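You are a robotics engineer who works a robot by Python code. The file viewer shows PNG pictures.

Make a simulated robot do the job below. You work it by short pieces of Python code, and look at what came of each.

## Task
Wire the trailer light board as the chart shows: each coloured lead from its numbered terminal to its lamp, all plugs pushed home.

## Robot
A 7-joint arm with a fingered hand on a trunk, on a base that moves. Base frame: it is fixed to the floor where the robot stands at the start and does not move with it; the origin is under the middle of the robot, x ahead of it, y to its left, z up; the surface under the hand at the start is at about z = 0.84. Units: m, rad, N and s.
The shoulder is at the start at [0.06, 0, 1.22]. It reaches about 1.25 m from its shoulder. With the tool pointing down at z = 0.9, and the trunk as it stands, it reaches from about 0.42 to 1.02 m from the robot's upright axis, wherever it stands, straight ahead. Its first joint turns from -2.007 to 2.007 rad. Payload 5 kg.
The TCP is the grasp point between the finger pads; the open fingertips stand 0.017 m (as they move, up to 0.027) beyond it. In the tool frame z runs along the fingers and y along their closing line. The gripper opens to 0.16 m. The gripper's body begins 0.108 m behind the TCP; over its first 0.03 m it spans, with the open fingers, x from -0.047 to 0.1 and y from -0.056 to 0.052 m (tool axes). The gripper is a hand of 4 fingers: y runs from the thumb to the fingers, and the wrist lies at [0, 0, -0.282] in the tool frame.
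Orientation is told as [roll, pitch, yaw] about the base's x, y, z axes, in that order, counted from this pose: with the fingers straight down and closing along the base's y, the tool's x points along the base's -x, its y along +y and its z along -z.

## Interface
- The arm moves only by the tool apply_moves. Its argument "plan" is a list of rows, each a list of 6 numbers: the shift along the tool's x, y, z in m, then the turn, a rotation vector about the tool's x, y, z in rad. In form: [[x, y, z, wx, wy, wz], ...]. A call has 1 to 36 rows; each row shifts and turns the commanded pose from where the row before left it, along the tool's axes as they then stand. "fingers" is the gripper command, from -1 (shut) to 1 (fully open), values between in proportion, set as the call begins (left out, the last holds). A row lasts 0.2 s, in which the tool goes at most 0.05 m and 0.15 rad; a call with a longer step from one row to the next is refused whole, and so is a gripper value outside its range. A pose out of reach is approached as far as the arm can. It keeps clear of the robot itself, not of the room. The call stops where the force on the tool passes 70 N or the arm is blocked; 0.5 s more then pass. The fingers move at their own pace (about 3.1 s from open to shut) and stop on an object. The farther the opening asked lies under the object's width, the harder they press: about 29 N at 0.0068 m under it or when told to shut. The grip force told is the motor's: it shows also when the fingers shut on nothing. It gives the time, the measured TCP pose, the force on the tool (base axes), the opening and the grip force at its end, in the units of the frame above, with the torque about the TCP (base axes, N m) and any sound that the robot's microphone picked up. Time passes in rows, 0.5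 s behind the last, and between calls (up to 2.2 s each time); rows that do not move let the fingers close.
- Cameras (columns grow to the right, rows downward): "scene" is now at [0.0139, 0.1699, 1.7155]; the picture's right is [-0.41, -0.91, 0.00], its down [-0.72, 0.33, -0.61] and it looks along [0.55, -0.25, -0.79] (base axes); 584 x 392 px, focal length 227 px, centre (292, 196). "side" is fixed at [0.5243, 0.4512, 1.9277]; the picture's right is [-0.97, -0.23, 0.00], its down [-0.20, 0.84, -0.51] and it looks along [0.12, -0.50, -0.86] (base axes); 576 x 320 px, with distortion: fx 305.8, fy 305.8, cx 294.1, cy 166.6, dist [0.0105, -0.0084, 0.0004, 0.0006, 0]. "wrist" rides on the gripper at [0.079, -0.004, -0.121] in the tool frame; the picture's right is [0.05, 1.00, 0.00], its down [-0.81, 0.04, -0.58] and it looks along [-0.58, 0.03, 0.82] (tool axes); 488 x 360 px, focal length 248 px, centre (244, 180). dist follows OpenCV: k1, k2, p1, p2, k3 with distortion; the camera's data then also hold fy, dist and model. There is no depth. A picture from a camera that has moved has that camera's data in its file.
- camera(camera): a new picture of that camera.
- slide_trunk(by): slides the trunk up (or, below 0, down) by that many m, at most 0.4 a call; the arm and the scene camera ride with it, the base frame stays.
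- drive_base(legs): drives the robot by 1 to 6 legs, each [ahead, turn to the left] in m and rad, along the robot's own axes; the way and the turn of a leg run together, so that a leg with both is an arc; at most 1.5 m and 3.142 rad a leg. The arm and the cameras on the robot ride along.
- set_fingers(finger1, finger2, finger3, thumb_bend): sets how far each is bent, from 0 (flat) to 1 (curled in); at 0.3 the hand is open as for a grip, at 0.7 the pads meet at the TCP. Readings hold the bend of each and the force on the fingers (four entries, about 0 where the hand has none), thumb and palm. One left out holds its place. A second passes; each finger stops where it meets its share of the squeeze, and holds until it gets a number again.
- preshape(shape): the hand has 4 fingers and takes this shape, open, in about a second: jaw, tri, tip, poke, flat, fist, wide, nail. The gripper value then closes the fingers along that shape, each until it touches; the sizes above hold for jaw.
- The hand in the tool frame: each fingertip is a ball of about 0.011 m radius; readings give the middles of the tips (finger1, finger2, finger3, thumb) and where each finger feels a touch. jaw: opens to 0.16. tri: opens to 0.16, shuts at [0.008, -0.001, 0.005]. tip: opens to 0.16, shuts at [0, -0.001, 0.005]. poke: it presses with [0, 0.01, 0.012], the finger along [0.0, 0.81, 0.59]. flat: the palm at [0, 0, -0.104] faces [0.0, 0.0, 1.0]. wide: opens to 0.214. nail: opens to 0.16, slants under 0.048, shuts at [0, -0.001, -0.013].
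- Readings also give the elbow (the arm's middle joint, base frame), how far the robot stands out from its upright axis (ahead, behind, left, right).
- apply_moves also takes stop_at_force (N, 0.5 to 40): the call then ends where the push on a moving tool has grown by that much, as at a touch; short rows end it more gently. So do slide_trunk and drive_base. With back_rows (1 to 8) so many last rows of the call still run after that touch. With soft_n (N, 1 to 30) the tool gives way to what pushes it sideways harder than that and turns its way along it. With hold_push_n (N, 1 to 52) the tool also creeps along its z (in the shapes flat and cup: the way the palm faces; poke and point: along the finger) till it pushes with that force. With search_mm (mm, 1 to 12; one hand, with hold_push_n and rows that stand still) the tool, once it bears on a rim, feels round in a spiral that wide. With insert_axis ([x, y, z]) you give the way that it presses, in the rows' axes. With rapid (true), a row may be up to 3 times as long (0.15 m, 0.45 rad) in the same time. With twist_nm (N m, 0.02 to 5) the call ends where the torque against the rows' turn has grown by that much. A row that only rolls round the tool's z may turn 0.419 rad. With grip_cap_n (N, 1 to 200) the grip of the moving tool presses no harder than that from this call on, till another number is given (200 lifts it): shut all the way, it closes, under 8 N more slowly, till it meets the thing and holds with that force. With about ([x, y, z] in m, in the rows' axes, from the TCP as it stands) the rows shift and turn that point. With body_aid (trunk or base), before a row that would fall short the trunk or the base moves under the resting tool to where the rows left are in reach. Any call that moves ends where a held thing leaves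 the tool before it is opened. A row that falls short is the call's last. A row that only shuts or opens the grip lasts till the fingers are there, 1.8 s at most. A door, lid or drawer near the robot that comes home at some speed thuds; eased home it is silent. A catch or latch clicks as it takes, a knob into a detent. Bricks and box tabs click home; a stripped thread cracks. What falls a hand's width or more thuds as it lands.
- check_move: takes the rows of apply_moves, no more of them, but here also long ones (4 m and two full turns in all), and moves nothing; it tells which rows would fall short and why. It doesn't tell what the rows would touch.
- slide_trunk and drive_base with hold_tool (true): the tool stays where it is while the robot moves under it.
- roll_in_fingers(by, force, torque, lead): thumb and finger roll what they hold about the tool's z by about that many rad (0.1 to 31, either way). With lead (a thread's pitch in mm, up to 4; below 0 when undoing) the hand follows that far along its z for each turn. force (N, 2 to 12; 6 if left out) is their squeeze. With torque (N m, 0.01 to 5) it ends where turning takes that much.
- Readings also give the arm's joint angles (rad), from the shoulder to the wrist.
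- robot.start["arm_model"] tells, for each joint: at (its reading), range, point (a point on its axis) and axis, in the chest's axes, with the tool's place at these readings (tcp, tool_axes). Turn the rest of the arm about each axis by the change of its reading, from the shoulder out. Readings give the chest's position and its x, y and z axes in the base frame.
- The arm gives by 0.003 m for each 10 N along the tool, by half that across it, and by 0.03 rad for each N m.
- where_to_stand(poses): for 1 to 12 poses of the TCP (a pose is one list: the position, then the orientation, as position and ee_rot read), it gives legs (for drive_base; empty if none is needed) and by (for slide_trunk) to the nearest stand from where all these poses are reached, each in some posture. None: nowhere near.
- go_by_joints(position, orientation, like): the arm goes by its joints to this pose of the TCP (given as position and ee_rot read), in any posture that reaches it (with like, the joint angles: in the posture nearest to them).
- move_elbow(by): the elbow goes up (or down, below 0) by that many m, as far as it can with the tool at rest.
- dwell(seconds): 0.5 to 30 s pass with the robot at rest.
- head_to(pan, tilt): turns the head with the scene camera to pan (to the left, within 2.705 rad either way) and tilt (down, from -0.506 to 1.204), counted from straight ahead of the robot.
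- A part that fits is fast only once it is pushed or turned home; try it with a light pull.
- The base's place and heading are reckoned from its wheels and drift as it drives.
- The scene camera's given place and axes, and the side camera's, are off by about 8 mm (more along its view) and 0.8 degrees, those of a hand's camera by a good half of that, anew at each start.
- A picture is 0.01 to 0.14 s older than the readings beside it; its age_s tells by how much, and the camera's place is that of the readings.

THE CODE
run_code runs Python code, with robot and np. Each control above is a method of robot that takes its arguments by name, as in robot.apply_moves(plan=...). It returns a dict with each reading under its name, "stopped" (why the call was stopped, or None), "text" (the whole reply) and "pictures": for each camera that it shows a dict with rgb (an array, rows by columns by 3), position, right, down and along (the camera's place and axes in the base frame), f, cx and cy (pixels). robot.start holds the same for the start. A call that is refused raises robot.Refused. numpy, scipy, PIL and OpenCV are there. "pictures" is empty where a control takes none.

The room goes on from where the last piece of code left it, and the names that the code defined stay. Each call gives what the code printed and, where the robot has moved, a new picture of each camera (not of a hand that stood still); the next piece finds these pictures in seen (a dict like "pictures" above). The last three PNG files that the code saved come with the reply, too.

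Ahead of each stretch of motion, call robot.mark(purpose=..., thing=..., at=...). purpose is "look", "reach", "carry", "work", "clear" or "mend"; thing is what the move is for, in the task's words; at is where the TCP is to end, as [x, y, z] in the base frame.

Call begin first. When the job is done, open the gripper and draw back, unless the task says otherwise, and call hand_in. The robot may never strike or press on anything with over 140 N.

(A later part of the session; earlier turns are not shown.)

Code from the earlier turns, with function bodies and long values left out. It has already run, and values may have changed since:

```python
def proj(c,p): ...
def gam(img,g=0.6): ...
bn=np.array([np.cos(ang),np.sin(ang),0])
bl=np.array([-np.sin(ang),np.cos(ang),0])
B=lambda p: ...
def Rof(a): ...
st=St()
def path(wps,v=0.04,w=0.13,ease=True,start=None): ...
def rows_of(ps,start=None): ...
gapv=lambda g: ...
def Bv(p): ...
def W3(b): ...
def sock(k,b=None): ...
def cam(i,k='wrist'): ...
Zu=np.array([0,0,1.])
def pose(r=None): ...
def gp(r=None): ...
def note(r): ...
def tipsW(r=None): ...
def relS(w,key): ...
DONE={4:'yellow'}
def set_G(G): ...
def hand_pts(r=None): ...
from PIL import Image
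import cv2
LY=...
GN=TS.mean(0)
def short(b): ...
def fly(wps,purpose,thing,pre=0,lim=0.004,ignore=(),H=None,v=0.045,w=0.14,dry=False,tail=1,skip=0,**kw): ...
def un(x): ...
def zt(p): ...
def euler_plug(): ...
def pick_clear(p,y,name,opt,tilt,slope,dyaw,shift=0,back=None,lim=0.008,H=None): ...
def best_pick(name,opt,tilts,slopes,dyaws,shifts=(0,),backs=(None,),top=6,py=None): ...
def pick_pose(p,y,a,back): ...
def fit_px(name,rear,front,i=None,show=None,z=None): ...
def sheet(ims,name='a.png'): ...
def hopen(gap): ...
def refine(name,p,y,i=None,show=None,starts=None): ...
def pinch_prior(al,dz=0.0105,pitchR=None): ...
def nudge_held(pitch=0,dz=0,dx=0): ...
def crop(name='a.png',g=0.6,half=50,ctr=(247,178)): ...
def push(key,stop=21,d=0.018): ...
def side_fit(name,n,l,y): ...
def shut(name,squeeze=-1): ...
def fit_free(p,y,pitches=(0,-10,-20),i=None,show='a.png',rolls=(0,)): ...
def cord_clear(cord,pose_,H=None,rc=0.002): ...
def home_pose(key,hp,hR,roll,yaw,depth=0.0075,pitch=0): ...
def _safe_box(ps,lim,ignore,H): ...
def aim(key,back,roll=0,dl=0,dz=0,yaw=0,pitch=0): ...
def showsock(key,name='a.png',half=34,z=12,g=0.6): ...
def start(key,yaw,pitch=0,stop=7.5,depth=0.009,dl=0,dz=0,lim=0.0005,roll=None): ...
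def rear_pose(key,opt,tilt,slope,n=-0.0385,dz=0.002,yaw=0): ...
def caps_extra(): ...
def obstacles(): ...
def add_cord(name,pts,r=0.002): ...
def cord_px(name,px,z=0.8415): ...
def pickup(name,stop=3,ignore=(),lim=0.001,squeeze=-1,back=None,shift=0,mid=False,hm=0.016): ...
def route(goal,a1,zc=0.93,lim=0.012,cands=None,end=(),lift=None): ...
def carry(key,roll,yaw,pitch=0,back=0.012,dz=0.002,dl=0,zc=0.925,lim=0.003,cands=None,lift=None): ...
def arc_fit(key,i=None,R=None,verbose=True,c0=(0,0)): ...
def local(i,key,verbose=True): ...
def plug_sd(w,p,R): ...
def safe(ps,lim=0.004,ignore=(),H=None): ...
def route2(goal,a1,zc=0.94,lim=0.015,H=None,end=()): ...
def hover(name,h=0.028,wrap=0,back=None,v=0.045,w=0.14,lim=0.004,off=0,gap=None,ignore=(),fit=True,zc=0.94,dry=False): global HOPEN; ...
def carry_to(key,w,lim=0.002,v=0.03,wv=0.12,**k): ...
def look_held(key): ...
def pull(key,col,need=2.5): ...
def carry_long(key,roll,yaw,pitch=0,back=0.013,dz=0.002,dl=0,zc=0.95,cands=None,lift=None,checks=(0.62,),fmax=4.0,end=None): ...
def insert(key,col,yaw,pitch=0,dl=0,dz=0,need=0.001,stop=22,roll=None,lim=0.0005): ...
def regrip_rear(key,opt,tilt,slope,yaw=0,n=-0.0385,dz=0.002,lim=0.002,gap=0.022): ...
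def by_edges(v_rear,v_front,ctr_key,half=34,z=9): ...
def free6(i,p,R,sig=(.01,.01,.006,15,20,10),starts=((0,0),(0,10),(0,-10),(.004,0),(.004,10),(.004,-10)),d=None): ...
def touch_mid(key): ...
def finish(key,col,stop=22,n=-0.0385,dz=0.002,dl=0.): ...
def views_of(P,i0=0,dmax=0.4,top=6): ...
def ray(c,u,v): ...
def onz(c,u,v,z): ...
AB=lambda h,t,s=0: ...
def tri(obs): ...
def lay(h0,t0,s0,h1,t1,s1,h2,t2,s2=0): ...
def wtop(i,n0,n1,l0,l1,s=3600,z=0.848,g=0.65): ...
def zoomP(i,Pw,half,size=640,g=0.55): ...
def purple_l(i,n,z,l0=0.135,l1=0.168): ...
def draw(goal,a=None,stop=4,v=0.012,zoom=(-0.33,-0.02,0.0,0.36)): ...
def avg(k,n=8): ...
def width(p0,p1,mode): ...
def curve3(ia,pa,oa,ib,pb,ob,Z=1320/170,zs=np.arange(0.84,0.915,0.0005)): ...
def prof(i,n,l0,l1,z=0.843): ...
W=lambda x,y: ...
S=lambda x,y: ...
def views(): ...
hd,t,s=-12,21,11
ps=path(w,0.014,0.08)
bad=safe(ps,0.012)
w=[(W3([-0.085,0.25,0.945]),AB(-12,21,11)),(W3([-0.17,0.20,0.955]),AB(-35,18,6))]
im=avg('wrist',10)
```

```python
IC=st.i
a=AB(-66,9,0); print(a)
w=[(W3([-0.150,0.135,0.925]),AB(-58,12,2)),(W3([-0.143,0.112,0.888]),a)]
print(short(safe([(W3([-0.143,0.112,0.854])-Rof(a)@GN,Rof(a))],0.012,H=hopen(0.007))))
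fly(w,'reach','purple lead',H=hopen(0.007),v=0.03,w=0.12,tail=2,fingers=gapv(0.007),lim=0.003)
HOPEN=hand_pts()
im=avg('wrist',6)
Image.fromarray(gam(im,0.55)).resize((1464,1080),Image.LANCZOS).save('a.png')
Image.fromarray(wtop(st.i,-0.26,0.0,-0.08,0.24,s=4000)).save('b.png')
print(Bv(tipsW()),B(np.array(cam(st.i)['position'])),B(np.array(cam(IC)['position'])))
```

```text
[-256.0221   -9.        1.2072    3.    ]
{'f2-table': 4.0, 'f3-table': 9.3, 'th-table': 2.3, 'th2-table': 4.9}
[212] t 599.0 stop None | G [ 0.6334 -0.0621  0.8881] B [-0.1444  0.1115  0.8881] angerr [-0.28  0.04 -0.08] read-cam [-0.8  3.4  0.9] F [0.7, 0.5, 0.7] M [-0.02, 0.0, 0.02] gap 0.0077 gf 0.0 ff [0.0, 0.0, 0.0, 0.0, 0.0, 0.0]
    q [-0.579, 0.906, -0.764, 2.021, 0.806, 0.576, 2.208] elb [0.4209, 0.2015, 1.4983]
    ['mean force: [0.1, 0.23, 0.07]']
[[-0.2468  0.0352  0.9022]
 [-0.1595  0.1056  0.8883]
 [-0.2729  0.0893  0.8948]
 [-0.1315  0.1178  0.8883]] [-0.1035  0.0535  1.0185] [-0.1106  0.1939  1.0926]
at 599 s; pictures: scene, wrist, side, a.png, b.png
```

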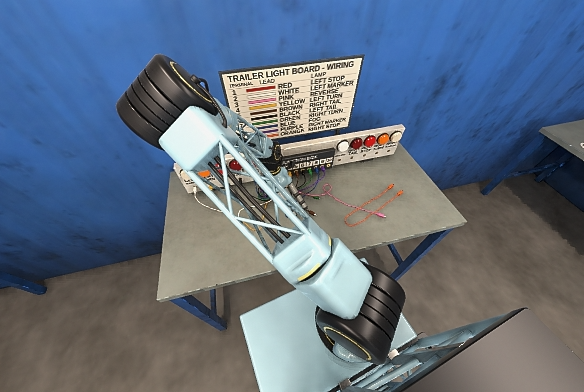

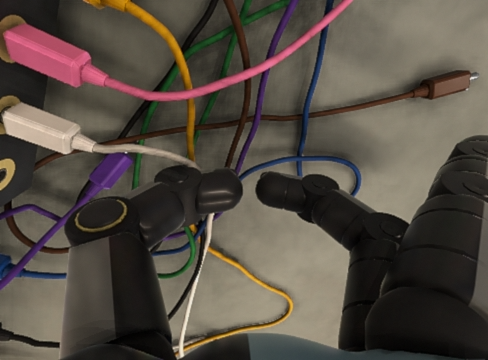

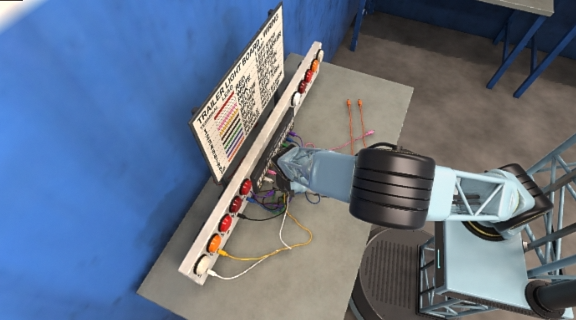

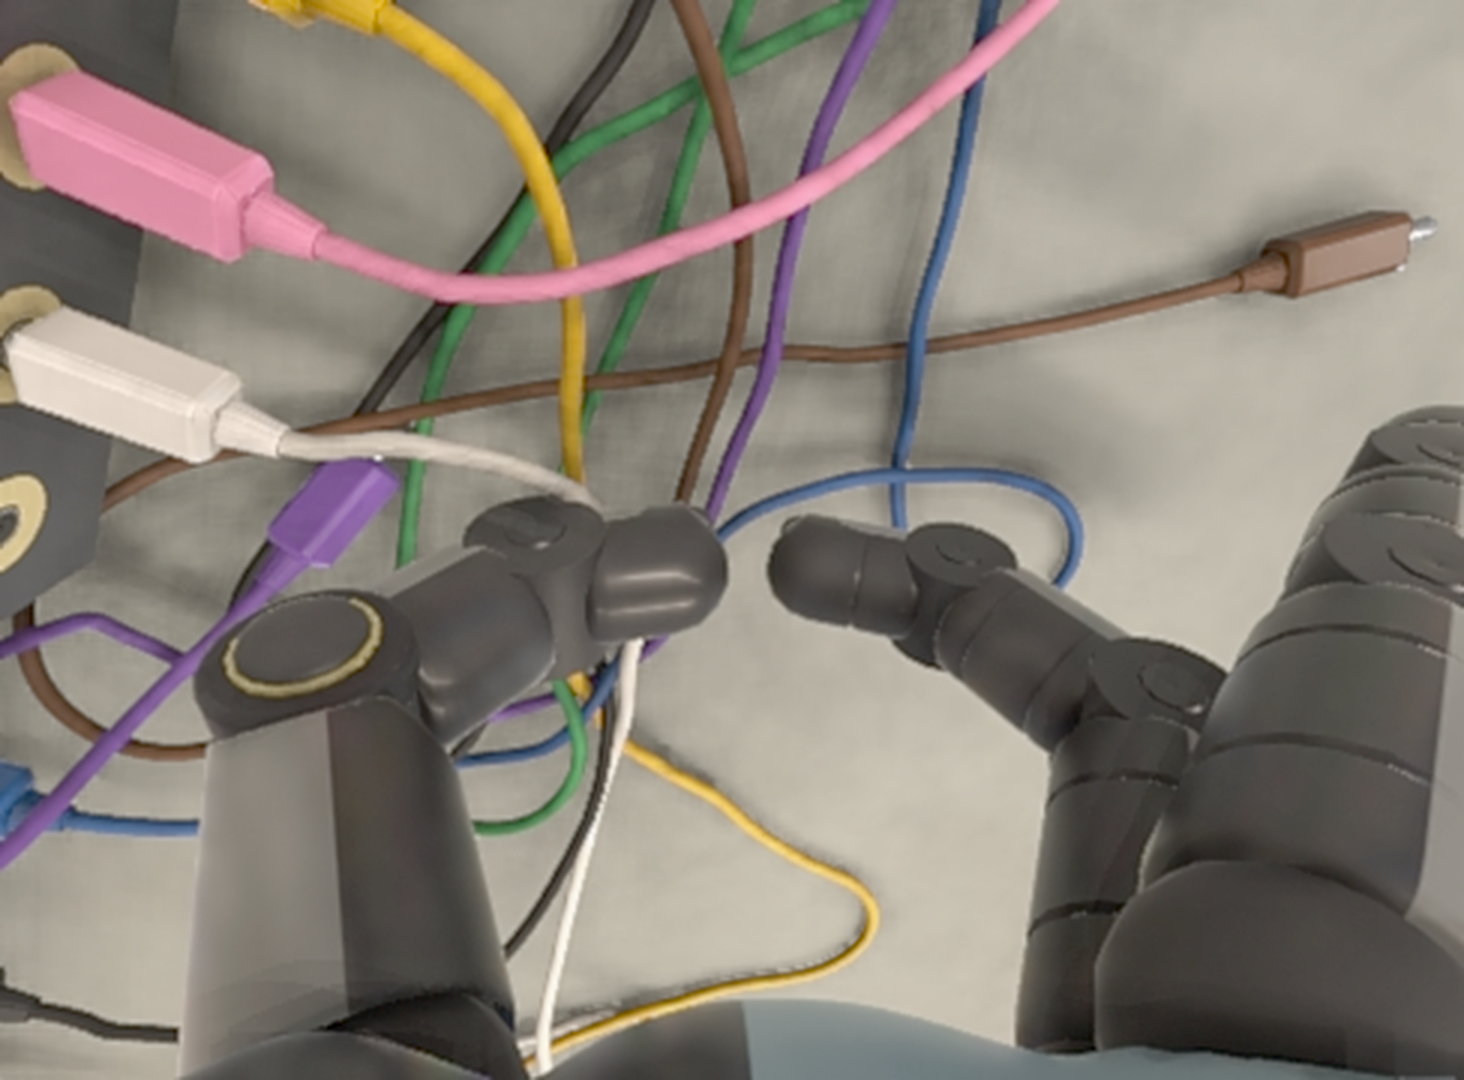

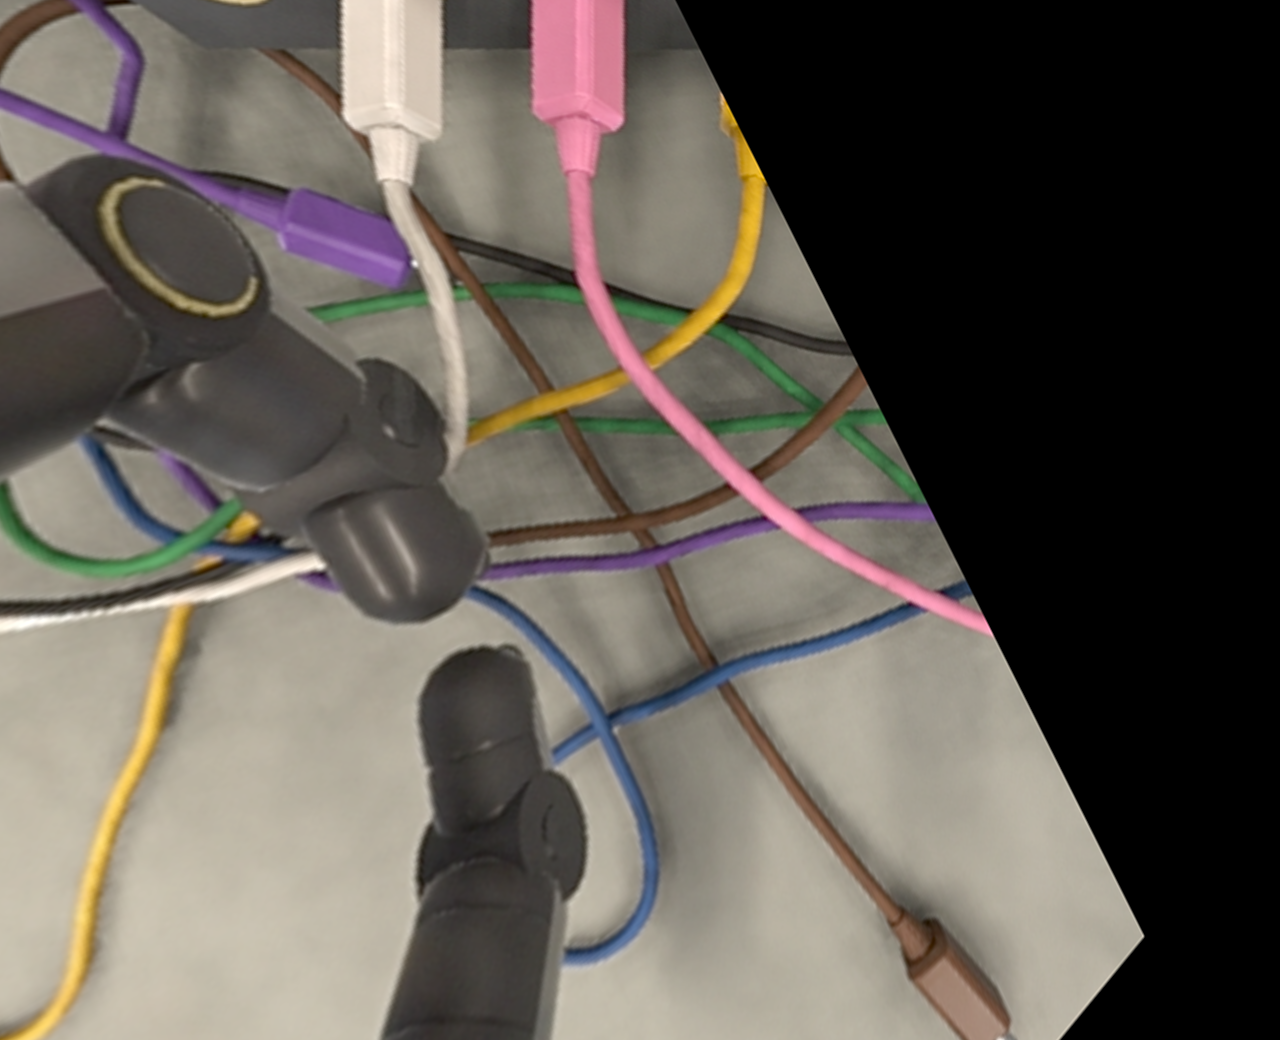

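```python
im=avg('wrist',12)
Image.fromarray(gam(im,0.6)).resize((1200,1600),Image.LANCZOS,box=(0,0,120,160)).save('a.png')
c=cam(st.i); 
for k in (1,2,3,4): print(k,proj(c,sock(k)),proj(c,sock(k)-bn*0.0275))
def face(i,n,l0,l1,z0,z1,s=8000,im=None,g=0.6):
    c=cam(i); L,Z=np.meshgrid(np.arange(l1,l0,-1/s),np.arange(z1,z0,-1/s)); Pw=W3([n,0,0])+L[...,None]*bl+Z[...,None]*Zu
    uv=proj(c,Pw.reshape(-1,3)).reshape(*L.shape,2).astype(np.float32); return cv2.remap(gam(c['rgb'] if im is None else im,g),uv[...,0],uv[...,1],cv2.INTER_CUBIC)
A=wtop(st.i,-0.07,-0.005,0.06,0.16,s=10000,z=0.8944+0.0065)
Image.fromarray(A).save('b.png')
```

```text
1 [ -1.9699 177.4329] [ 56.5448 195.9951]
2 [  3.4818 116.4162] [ 67.6359 140.3581]
3 [10.2519 40.6421] [81.2386 72.122 ]
4 [ 18.8846 -55.9795] [ 98.3149 -13.539 ]
at 599 s; pictures: a.png, b.png
```

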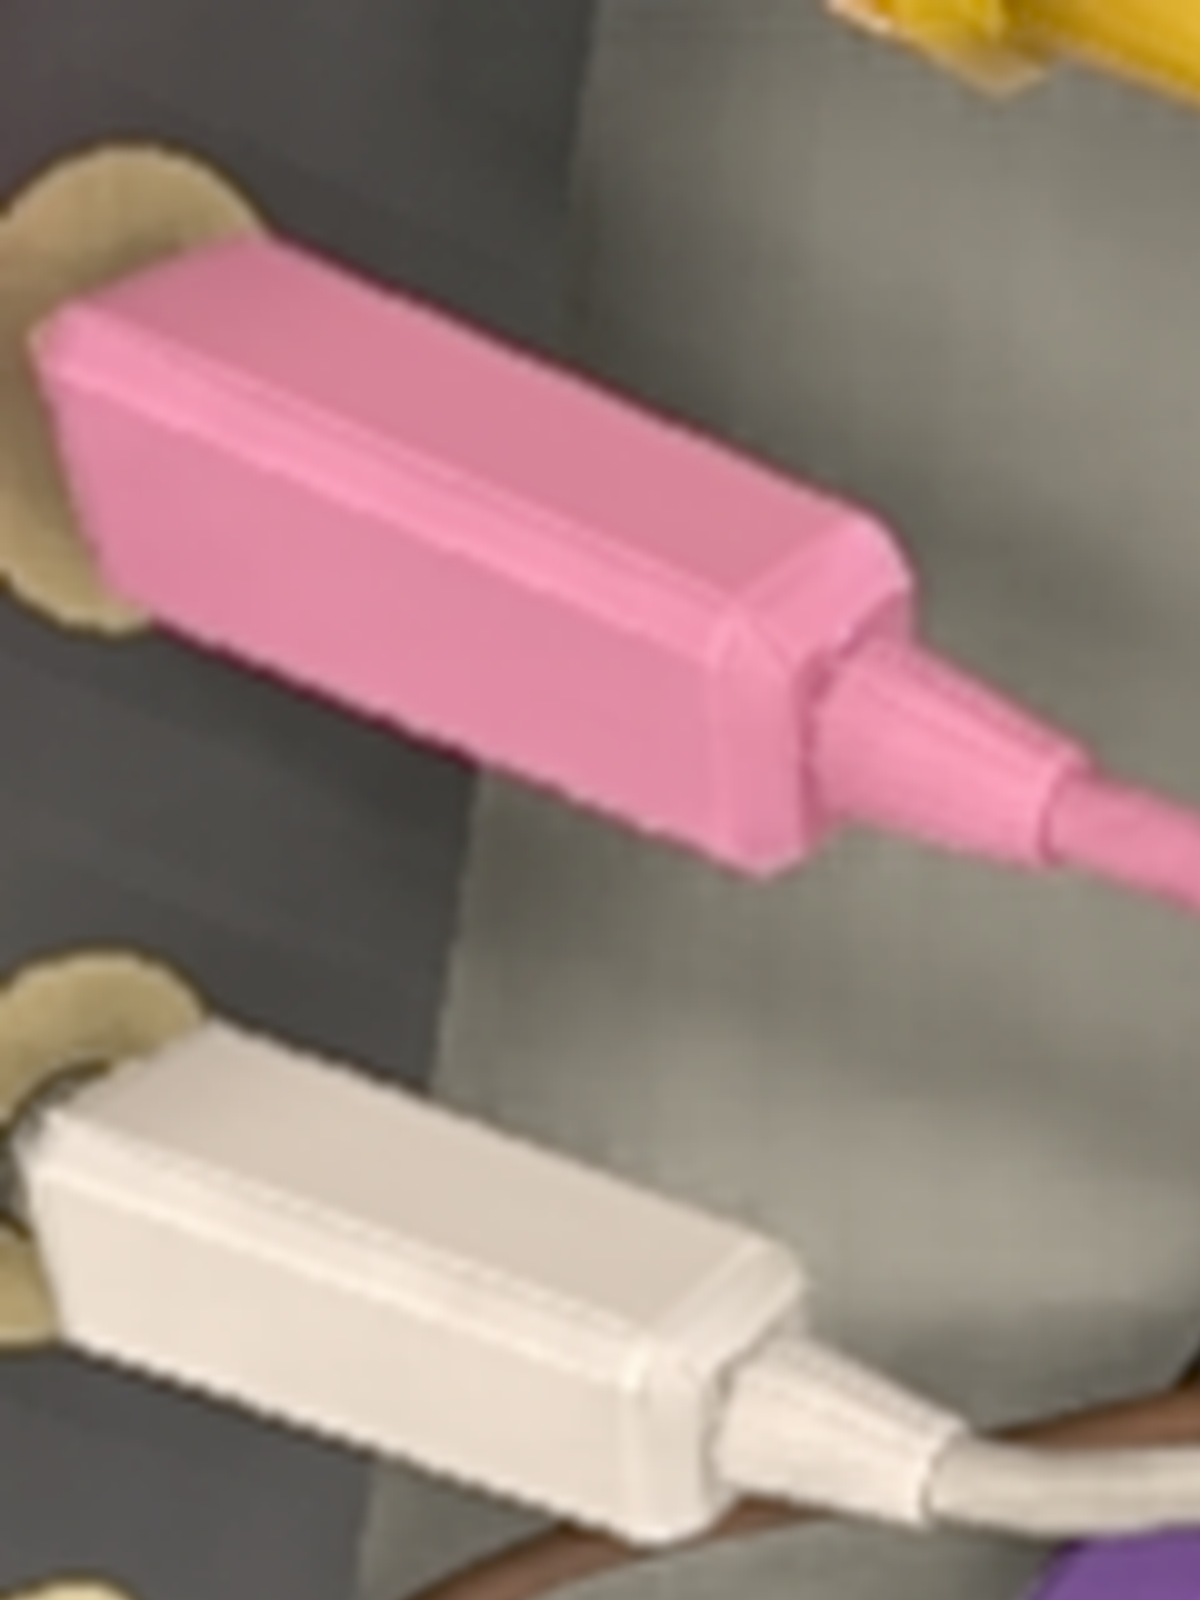

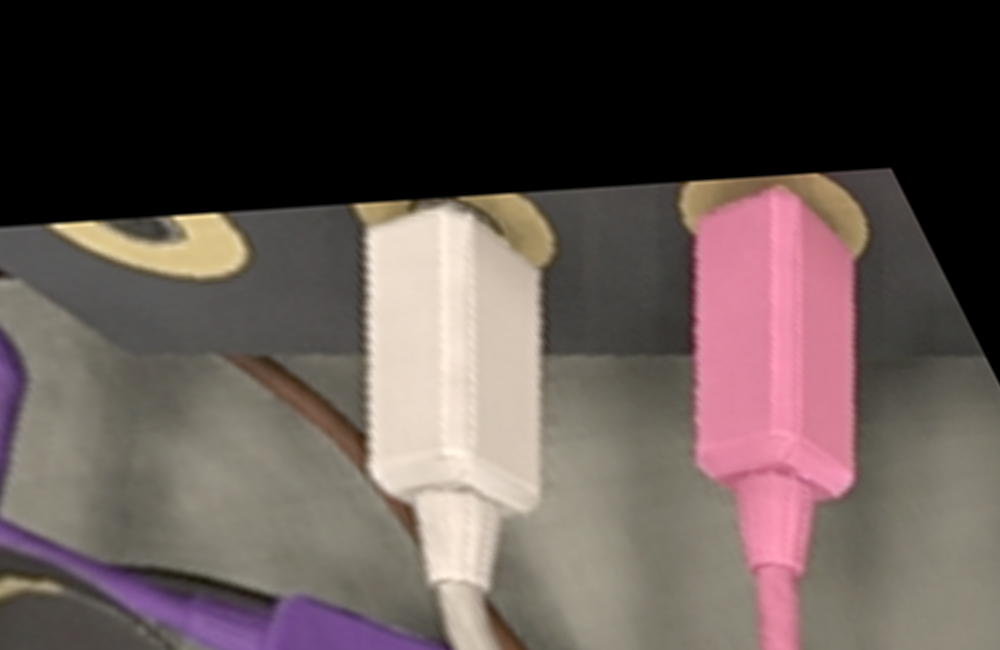

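```python
P=sock(2)-bn*0.02
vs=views_of(P,i0=150,dmax=0.33,top=80); print(sorted([v[1] for v in vs]))
ims=[]
for i in sorted([v[1] for v in vs])[-14:]:
    A=wtop(i,-0.066,-0.016,-0.15,0.15,s=2500,z=0.8944); cv2.putText(A,str(i),(5,20),0,0.6,(255,255,0),2); 
    cv2.line(A,(0,int((0.0585-0.016)*2500)),(A.shape[1],int((0.0585-0.016)*2500)),(0,255,255),1); ims.append(A)
while len(ims)%2: ims.append(ims[-1]*0)
Image.fromarray(np.hstack([np.vstack(ims[:len(ims)//2]),np.vstack(ims[len(ims)//2:])])).save('a.png')
for j,r in enumerate(st.log):
    if 'snap' in r['text']: print(j,r['t'],r['force'],[l for l in r['text'].split('\n') if 'snap' in l])
```

```text
[156, 157, 158, 159, 160, 161, 162, 163, 167, 168, 169, 170, 171, 172, 173, 174, 190, 191, 192, 193, 194, 195, 196, 199, 200, 201, 202, 204, 205, 206, 209, 210, 212]
39 81.2 [-23.4, 5.2, 1.3] ['heard: snap']
71 142.2 [-6.8, 2.6, 2.9] ['heard: snap']
79 168.2 [-2.1, 0.2, 1.4] ['heard: snap']
88 192.7 [-3.8, 1.2, 3.1] ['heard: snap']
104 242.1 [-8.7, 3.9, 2.0] ['heard: snap']
115 282.8 [-3.3, -0.7, 1.6] ['heard: snap']
126 315.4 [-6.2, 3.1, 3.5] ['heard: snap']
139 353.6 [-7.5, -0.9, 0.4] ['heard: snap']
149 385.1 [-4.7, 0.1, 3.8] ['heard: snap']
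160 422.5 [-6.8, 2.0, 0.7] ['heard: snap']
170 448.5 [-6.1, 1.6, 0.1] ['heard: snap']
186 525.2 [-7.0, 0.6, 3.1] ['heard: snap']
at 599 s; pictures: a.png
```

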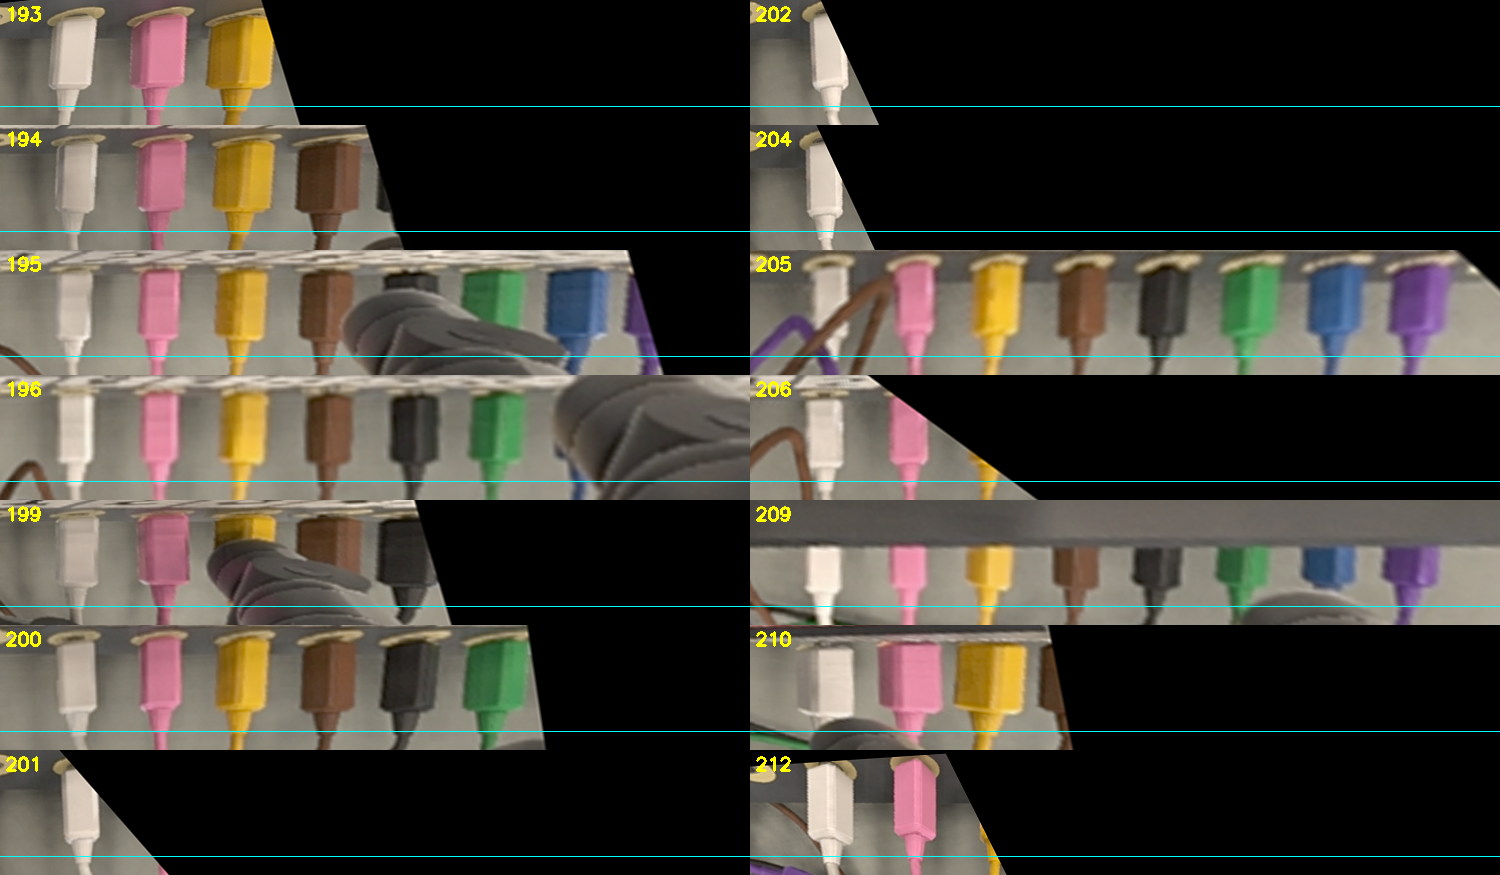

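```python
st.thing='white lead'; st.soff=np.zeros(3); set_G(GN)
g,a=rear_pose(2,'B',40,24,n=-0.0335,dz=0.0045,yaw=-1.5); print(B(g),a)
DONE.pop(2)
w=[(W3([-0.115,0.116,0.925]),st.a*0.45+a*0.55),(g-bn*0.012+Zu*0.02,a),(g,a)]
ps=path(w,0.025,0.12); print(short(safe(ps,0.006,H=hopen(0.022))))
fly(w,'mend','white lead',H=hopen(0.022),v=0.025,w=0.12,tail=2,fingers=gapv(0.022),lim=0.001)
HOPEN=hand_pts(); print(relS(tipsW()[[1,3]],2).tolist())
Image.fromarray(gam(avg('wrist',4),0.55)).resize((1200,1000),Image.LANCZOS,box=(160,90,340,240)).save('a.png')
```

```text
[-0.0556  0.1202  0.8986] [-192.1909  -40.       24.9387    3.    ]
{'f2-plug3': 1.7}
[213] t 602.5 stop None | G [ 0.7213 -0.0665  0.8974] B [-0.0571  0.1221  0.8974] angerr [0.08 0.08 0.42] read-cam [0.3 0.6 0.7] F [-0.2, 0.1, -0.2] M [0.04, -0.01, 0.02] gap 0.021 gf 0.0 ff [0.0, 0.0, 0.1, 0.0, 0.0, 0.0]
    q [-0.81, 1.063, -0.805, 2.149, 0.295, -0.278, 1.808] elb [0.3925, 0.3053, 1.4331]
    ['mean force: [0.15, 0.63, -0.28]']
[[-36.1, -17.0, 12.2], [-34.7, 23.2, -6.5]]
at 603 s; pictures: scene, wrist, side, a.png
```

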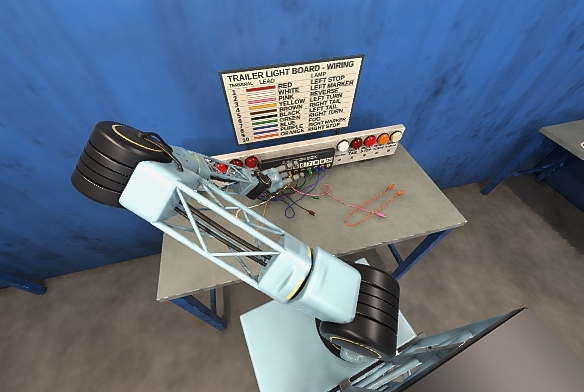

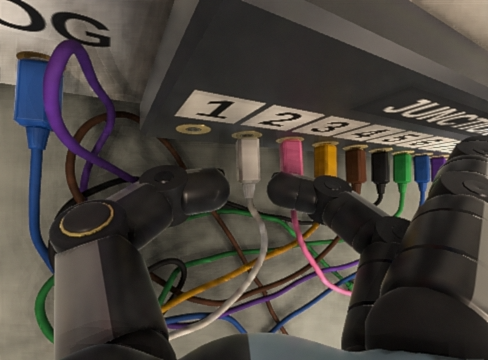

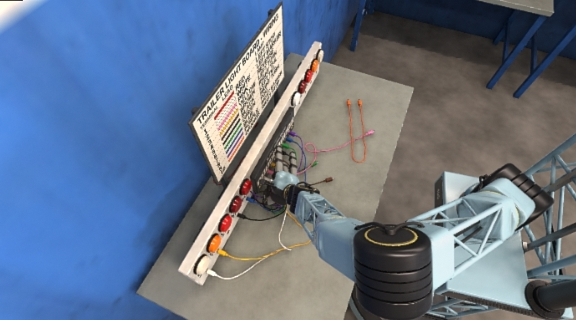

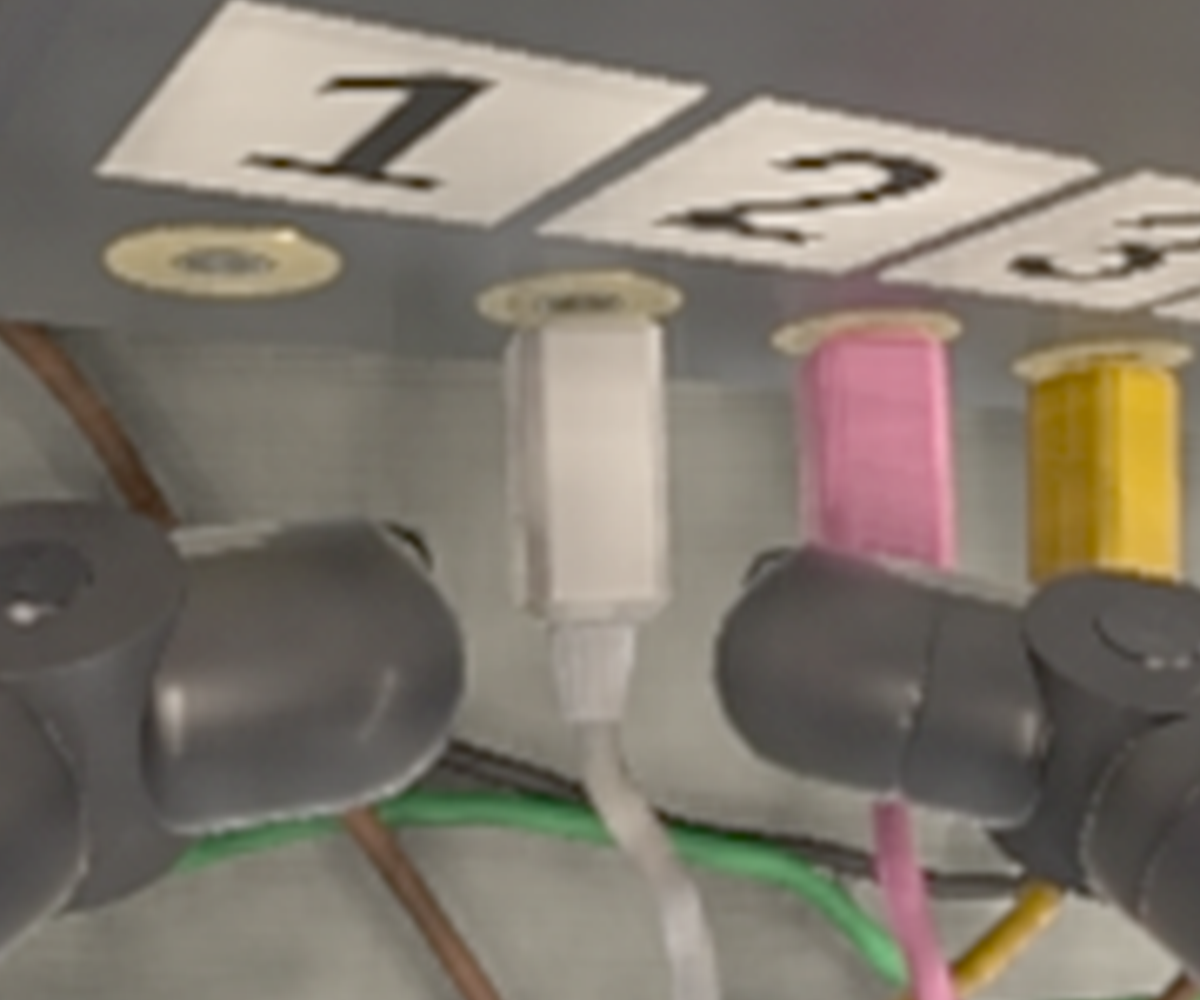

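```python
robot.mark(purpose='mend',thing='white lead: push its plug home again',at=[float(x) for x in pose()[0]+bn*0.006])
finish(2,'white',stop=18,n=-0.034,dz=0.003,dl=0.0015)
```

```text
trim mm [ 1.   0.7 -0.6]
   squeeze 14.5 [0.19, 0.74, 0.21, 0.59]
[214] t 605.4 stop None | G [ 0.7212 -0.0666  0.8978] B [-0.0572  0.122   0.8978] angerr [0.18 0.01 0.37] read-cam [-0.   0.5  0.5] F [-0.7, -0.7, 0.2] M [-0.01, 0.02, 0.02] gap 0.1268 gf 10.5 ff [0.1, 10.8, 0.0, 0.0, 10.3, 0.0]
    q [-0.81, 1.061, -0.805, 2.15, 0.295, -0.278, 1.808] elb [0.3924, 0.3045, 1.4323]
    ['mean force: [-1.09, -0.09, 0.34]', 'touch: [-, [0.0041, 0.0048, -0.007], -, [0.0024, -0.0075, -0.0067]]']
   pinch at [-28.9   1.3   1.6] centring [-1.  -0.8]
[215] t 607.2 stop stopped in row 6: the force on the tool changed by as much as was asked; the commanded pose now lies on the row's line, as far along as the tool got | G [ 0.7252 -0.0668  0.8958] B [-0.0532  0.1225  0.8958] angerr [0.17 0.14 0.54] read-cam [-1.2 -0.6  2. ] F [-5.0, 0.9, 0.6] M [0.02, -0.03, 0.02] gap 0.1257 gf 12.3 ff [0.0, 13.2, 0.1, 0.1, 11.4, 0.0]
    q [-0.801, 1.061, -0.801, 2.143, 0.297, -0.276, 1.799] elb [0.3948, 0.3013, 1.4322]
    ['touch: [-, [0.0026, 0.0053, -0.008], -, [0.0036, -0.0075, -0.0058]]', "stopped in row 6: the force on the tool changed by as much as was asked; the commanded pose now lies on the row's line, as far along as the tool got"]
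   moved n,l,z mm [ 4.   0.4 -2. ] NO SNAP
   pinch at [-25.5   0.8   0.4]
Traceback (most recent call last):
  File "code283", line 2, in <module>
    finish(2,'white',stop=18,n=-0.034,dz=0.003,dl=0.0015)
    ~~~~~~^^^^^^^^^^^^^^^^^^^^^^^^^^^^^^^^^^^^^^^^^^^^^^^
  File "code207", line 15, in finish
    if not ok: print('   pinch at',(touch_mid(key)*1e3).round(1)); raise SystemExit
                                                                   ^^^^^^^^^^^^^^^^
SystemExit
at 607 s; pictures: scene, wrist, side, a.png
```

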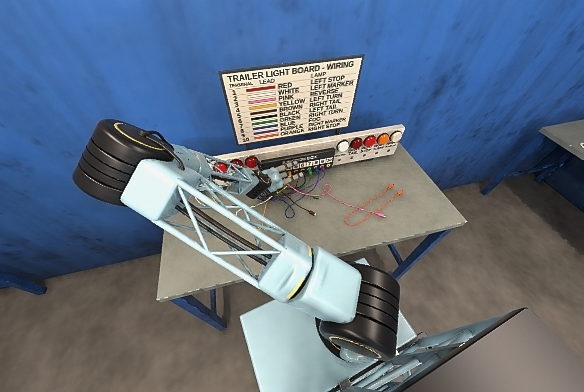

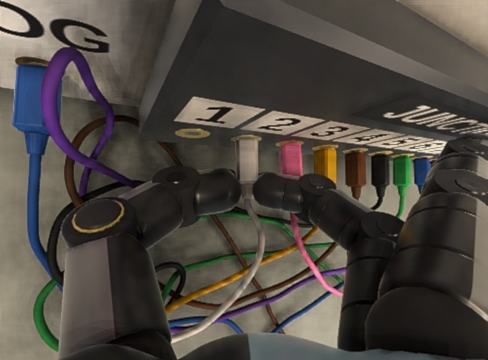

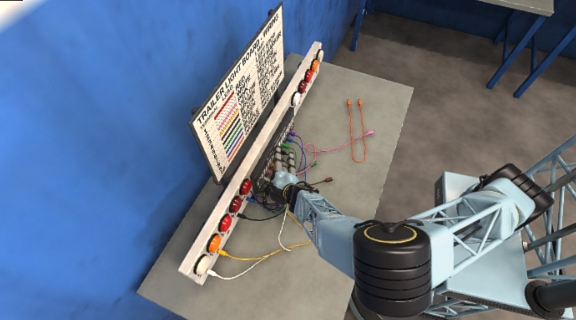

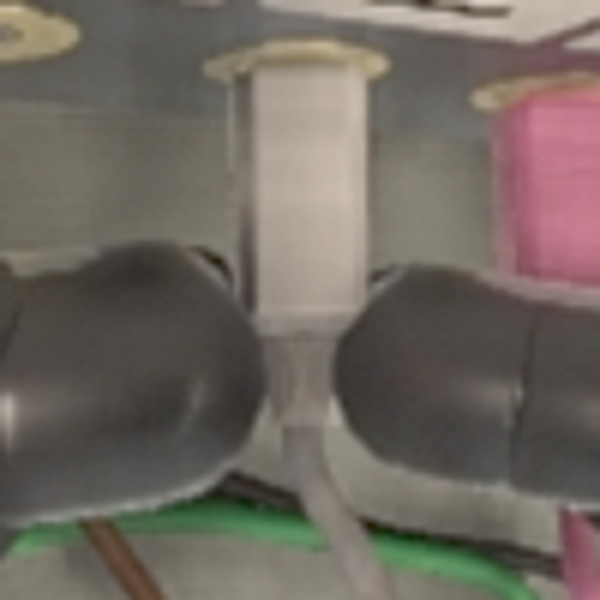

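```python
pull(2,'white',need=0.5)
Image.fromarray(gam(avg('wrist',6),0.55)).resize((1200,800),Image.LANCZOS,box=(210,110,360,210)).save('a.png')
```

```text
[216] t 608.1 stop None | G [ 0.7213 -0.068   0.897 ] B [-0.0568  0.1206  0.897 ] angerr [0.18 0.11 0.58] read-cam [ 1.2  1.8 -0.1] F [3.7, -1.2, 0.8] M [0.04, -0.03, 0.04] gap 0.1255 gf 9.5 ff [0.1, 9.7, 0.1, 0.1, 9.4, 0.0]
    q [-0.805, 1.059, -0.801, 2.149, 0.298, -0.278, 1.799] elb [0.3947, 0.301, 1.4336]
    ['mean force: [3.34, -0.85, 0.26]', 'touch: [-, [0.0037, 0.0046, -0.0039], -, [0.0038, -0.0077, -0.0037]]']
   pull N 3.9 hand came back mm 3.6
at 608 s; pictures: scene, wrist, side, a.png
```

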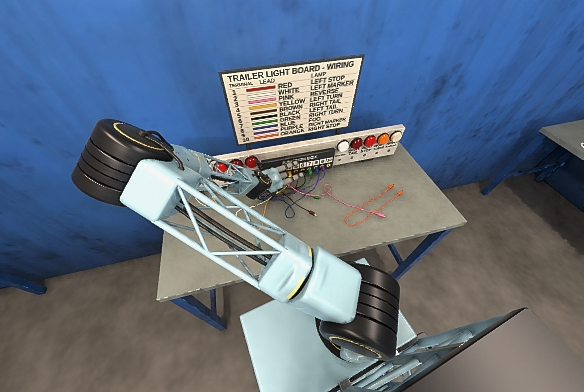

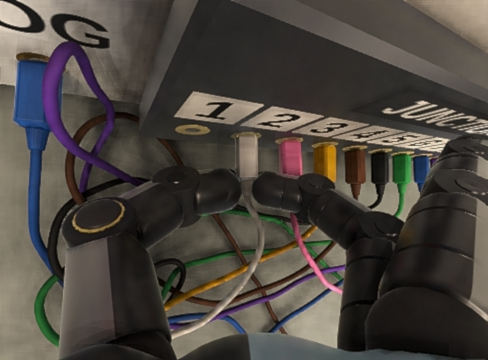

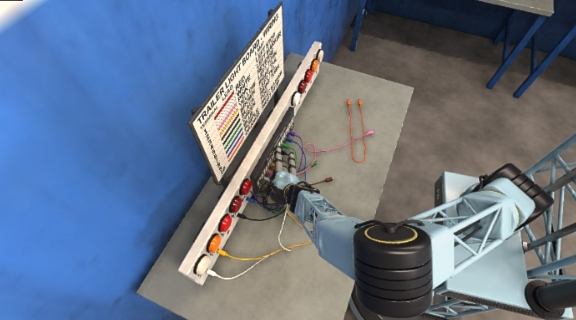

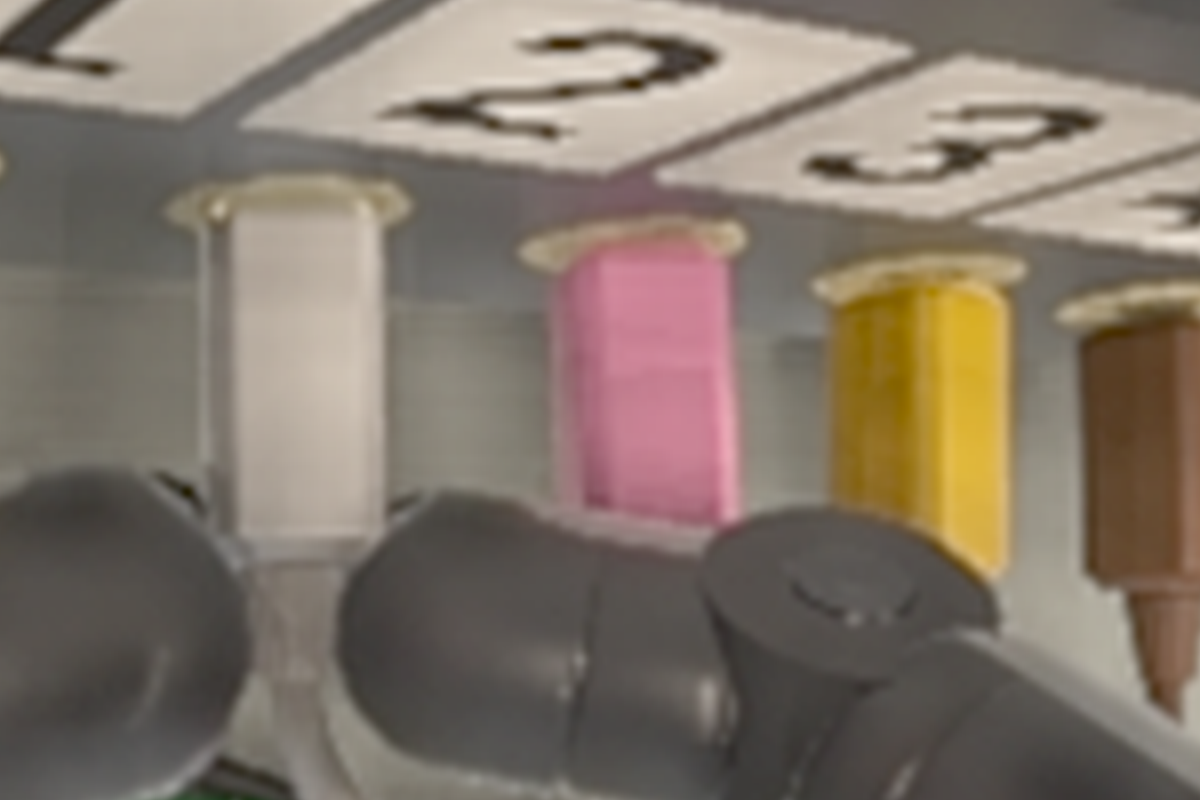

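```python
set_G(GN); cur=gp()
fly([(cur-bn*0.022+Zu*0.02,st.a*0.9+AB(-66,9,0)*0.1)],'clear','white lead',pre=2,H=HOPEN,ignore=('plug2',),lim=-0.002,v=0.018,tail=0,fingers=gapv(0.022),w=0.1)
st.thing='purple lead'; a=AB(-66,9,0)
w=[(W3([-0.128,0.112,0.912]),st.a*0.25+a*0.75),(W3([-0.143,0.108,0.875]),a)]
fly(w,'reach','purple lead',H=hopen(0.007),v=0.025,w=0.12,tail=2,fingers=gapv(0.007),lim=0.002)
HOPEN=hand_pts()
im=avg('wrist',6)
Image.fromarray(gam(im,0.5)).resize((1200,1000),Image.LANCZOS,box=(190,110,310,210)).save('a.png')
A=wtop(st.i,-0.18,-0.10,0.05,0.16,s=10000,z=0.848)
def mk(A,p,n1,l1,s,col): b=B(p); cv2.circle(A,(int((l1-b[1])*s),int((n1-b[0])*s)),4,col,-1)
for t in tipsW()[[1,3]]: mk(A,t,-0.10,0.16,10000,(0,255,255))
mk(A,gp(),-0.10,0.16,10000,(255,255,0))
Image.fromarray(A).save('b.png'); print(Bv(tipsW()))
```

```text
[217] t 610.6 stop None | G [ 0.698  -0.0647  0.9173] B [-0.0804  0.12    0.9173] angerr [ 0.05 -0.13 -0.29] read-cam [-1.9  1.3 -0.3] F [1.0, -0.2, -0.5] M [-0.01, -0.01, -0.01] gap 0.0222 gf 0.0 ff [0.0, 0.1, 0.0, 0.1, 0.1, 0.1]
    q [-0.853, 1.012, -0.846, 2.155, 0.372, -0.108, 1.824] elb [0.3752, 0.3106, 1.458]
[218] t 613.6 stop None | G [ 0.6345 -0.0657  0.8773] B [-0.1427  0.1081  0.8773] angerr [-0.36 -0.11  0.22] read-cam [-0.1  2.8  0.3] F [0.4, 0.3, 0.9] M [-0.02, -0.03, -0.01] gap 0.0074 gf 0.0 ff [0.0, 0.1, 0.0, 0.0, 0.0, 0.1]
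    q [-0.562, 0.923, -0.747, 2.016, 0.827, 0.557, 2.183] elb [0.4288, 0.196, 1.4931]
    ['mean force: [0.8, 0.36, 0.15]']
[[-0.2473  0.0309  0.8932]
 [-0.1569  0.101   0.8773]
 [-0.2682  0.0861  0.8805]
 [-0.1296  0.114   0.8783]]
at 614 s; pictures: scene, wrist, side, a.png, b.png
```

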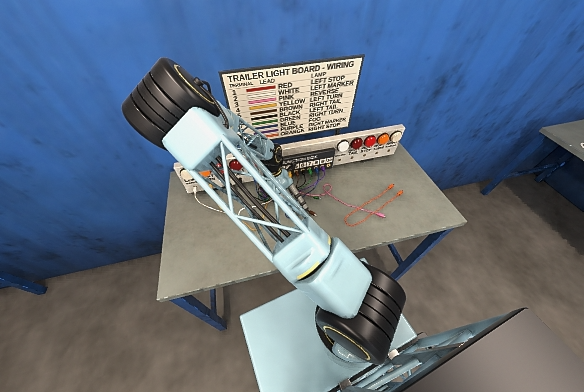

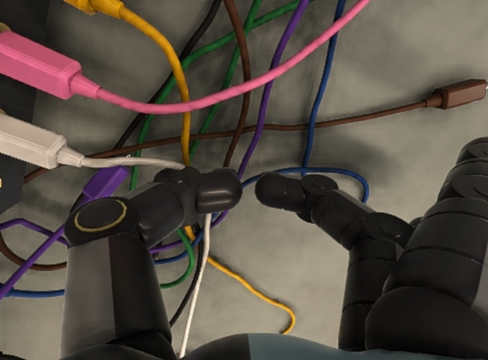

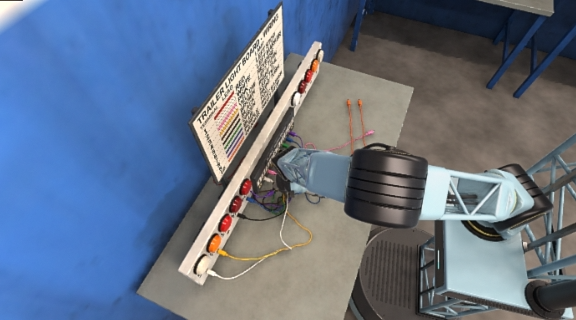

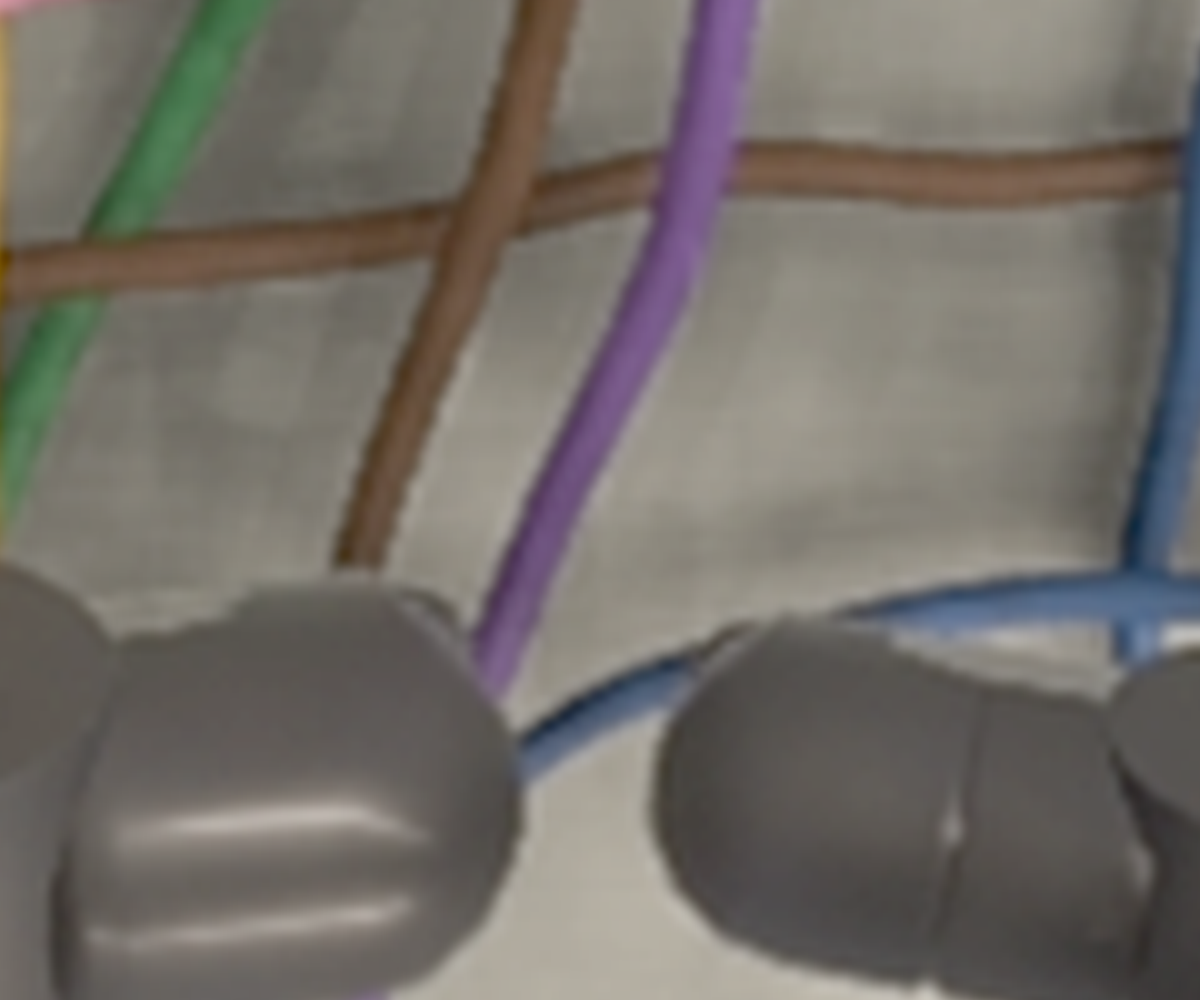

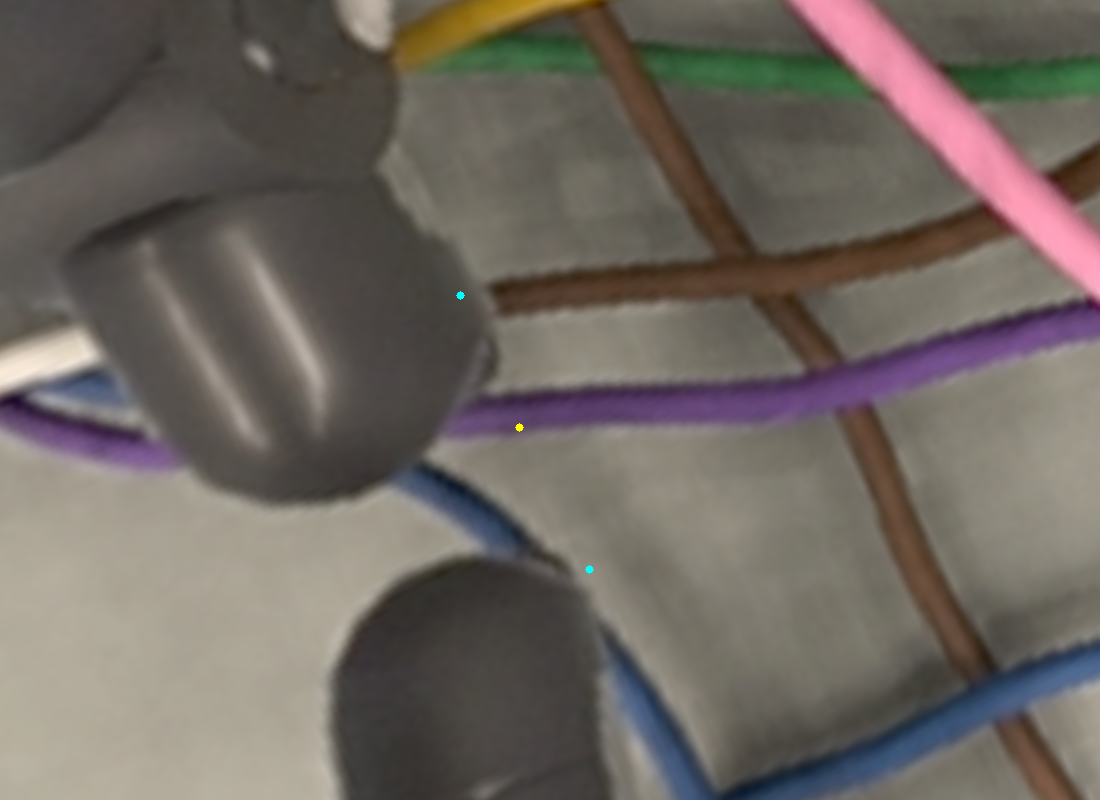

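```python
a=st.a.copy(); g=W3([-0.1425,0.110,0.862])
ps=path([(g,a)],0.006,0.06,ease=False); ps+=[(ps[-1][0]-[0,0,0.0012*j],ps[-1][1]) for j in range(1,11)]
robot.mark(purpose='reach',thing='purple lead',at=[float(x) for x in ps[-4][0]])
r=robot.apply_moves(plan=rows_of(ps),stop_at_force=2.0); note(r); print(Bv(tipsW()),zt(gp()))
Image.fromarray(gam(avg('wrist',4),0.5)).resize((1200,1000),Image.LANCZOS,box=(190,120,310,220)).save('a.png')
```

```text
[219] t 615.1 stop stopped in row 5: the force on the tool changed by as much as was asked; the commanded pose now lies on the row's line, as far along as the tool got | G [ 0.635  -0.062   0.8609] B [-0.1429  0.1118  0.8609] angerr [ 0.39  0.   -0.12] read-cam [-1.3  1.4  1.1] F [0.8, 0.6, 1.8] M [-0.01, -0.07, -0.05] gap 0.0072 gf 0.0 ff [0.1, 0.1, 0.1, 0.0, 0.1, 0.0]
    q [-0.541, 0.939, -0.717, 2.009, 0.85, 0.545, 2.173] elb [0.4349, 0.1917, 1.4852]
    ["stopped in row 5: the force on the tool changed by as much as was asked; the commanded pose now lies on the row's line, as far along as the tool got"]
[[-0.2478  0.0351  0.8763]
 [-0.1571  0.1048  0.8608]
 [-0.2685  0.0906  0.8644]
 [-0.1297  0.1176  0.8619]] 0.8396016766065254
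at 615 s; pictures: scene, wrist, side, a.png
```

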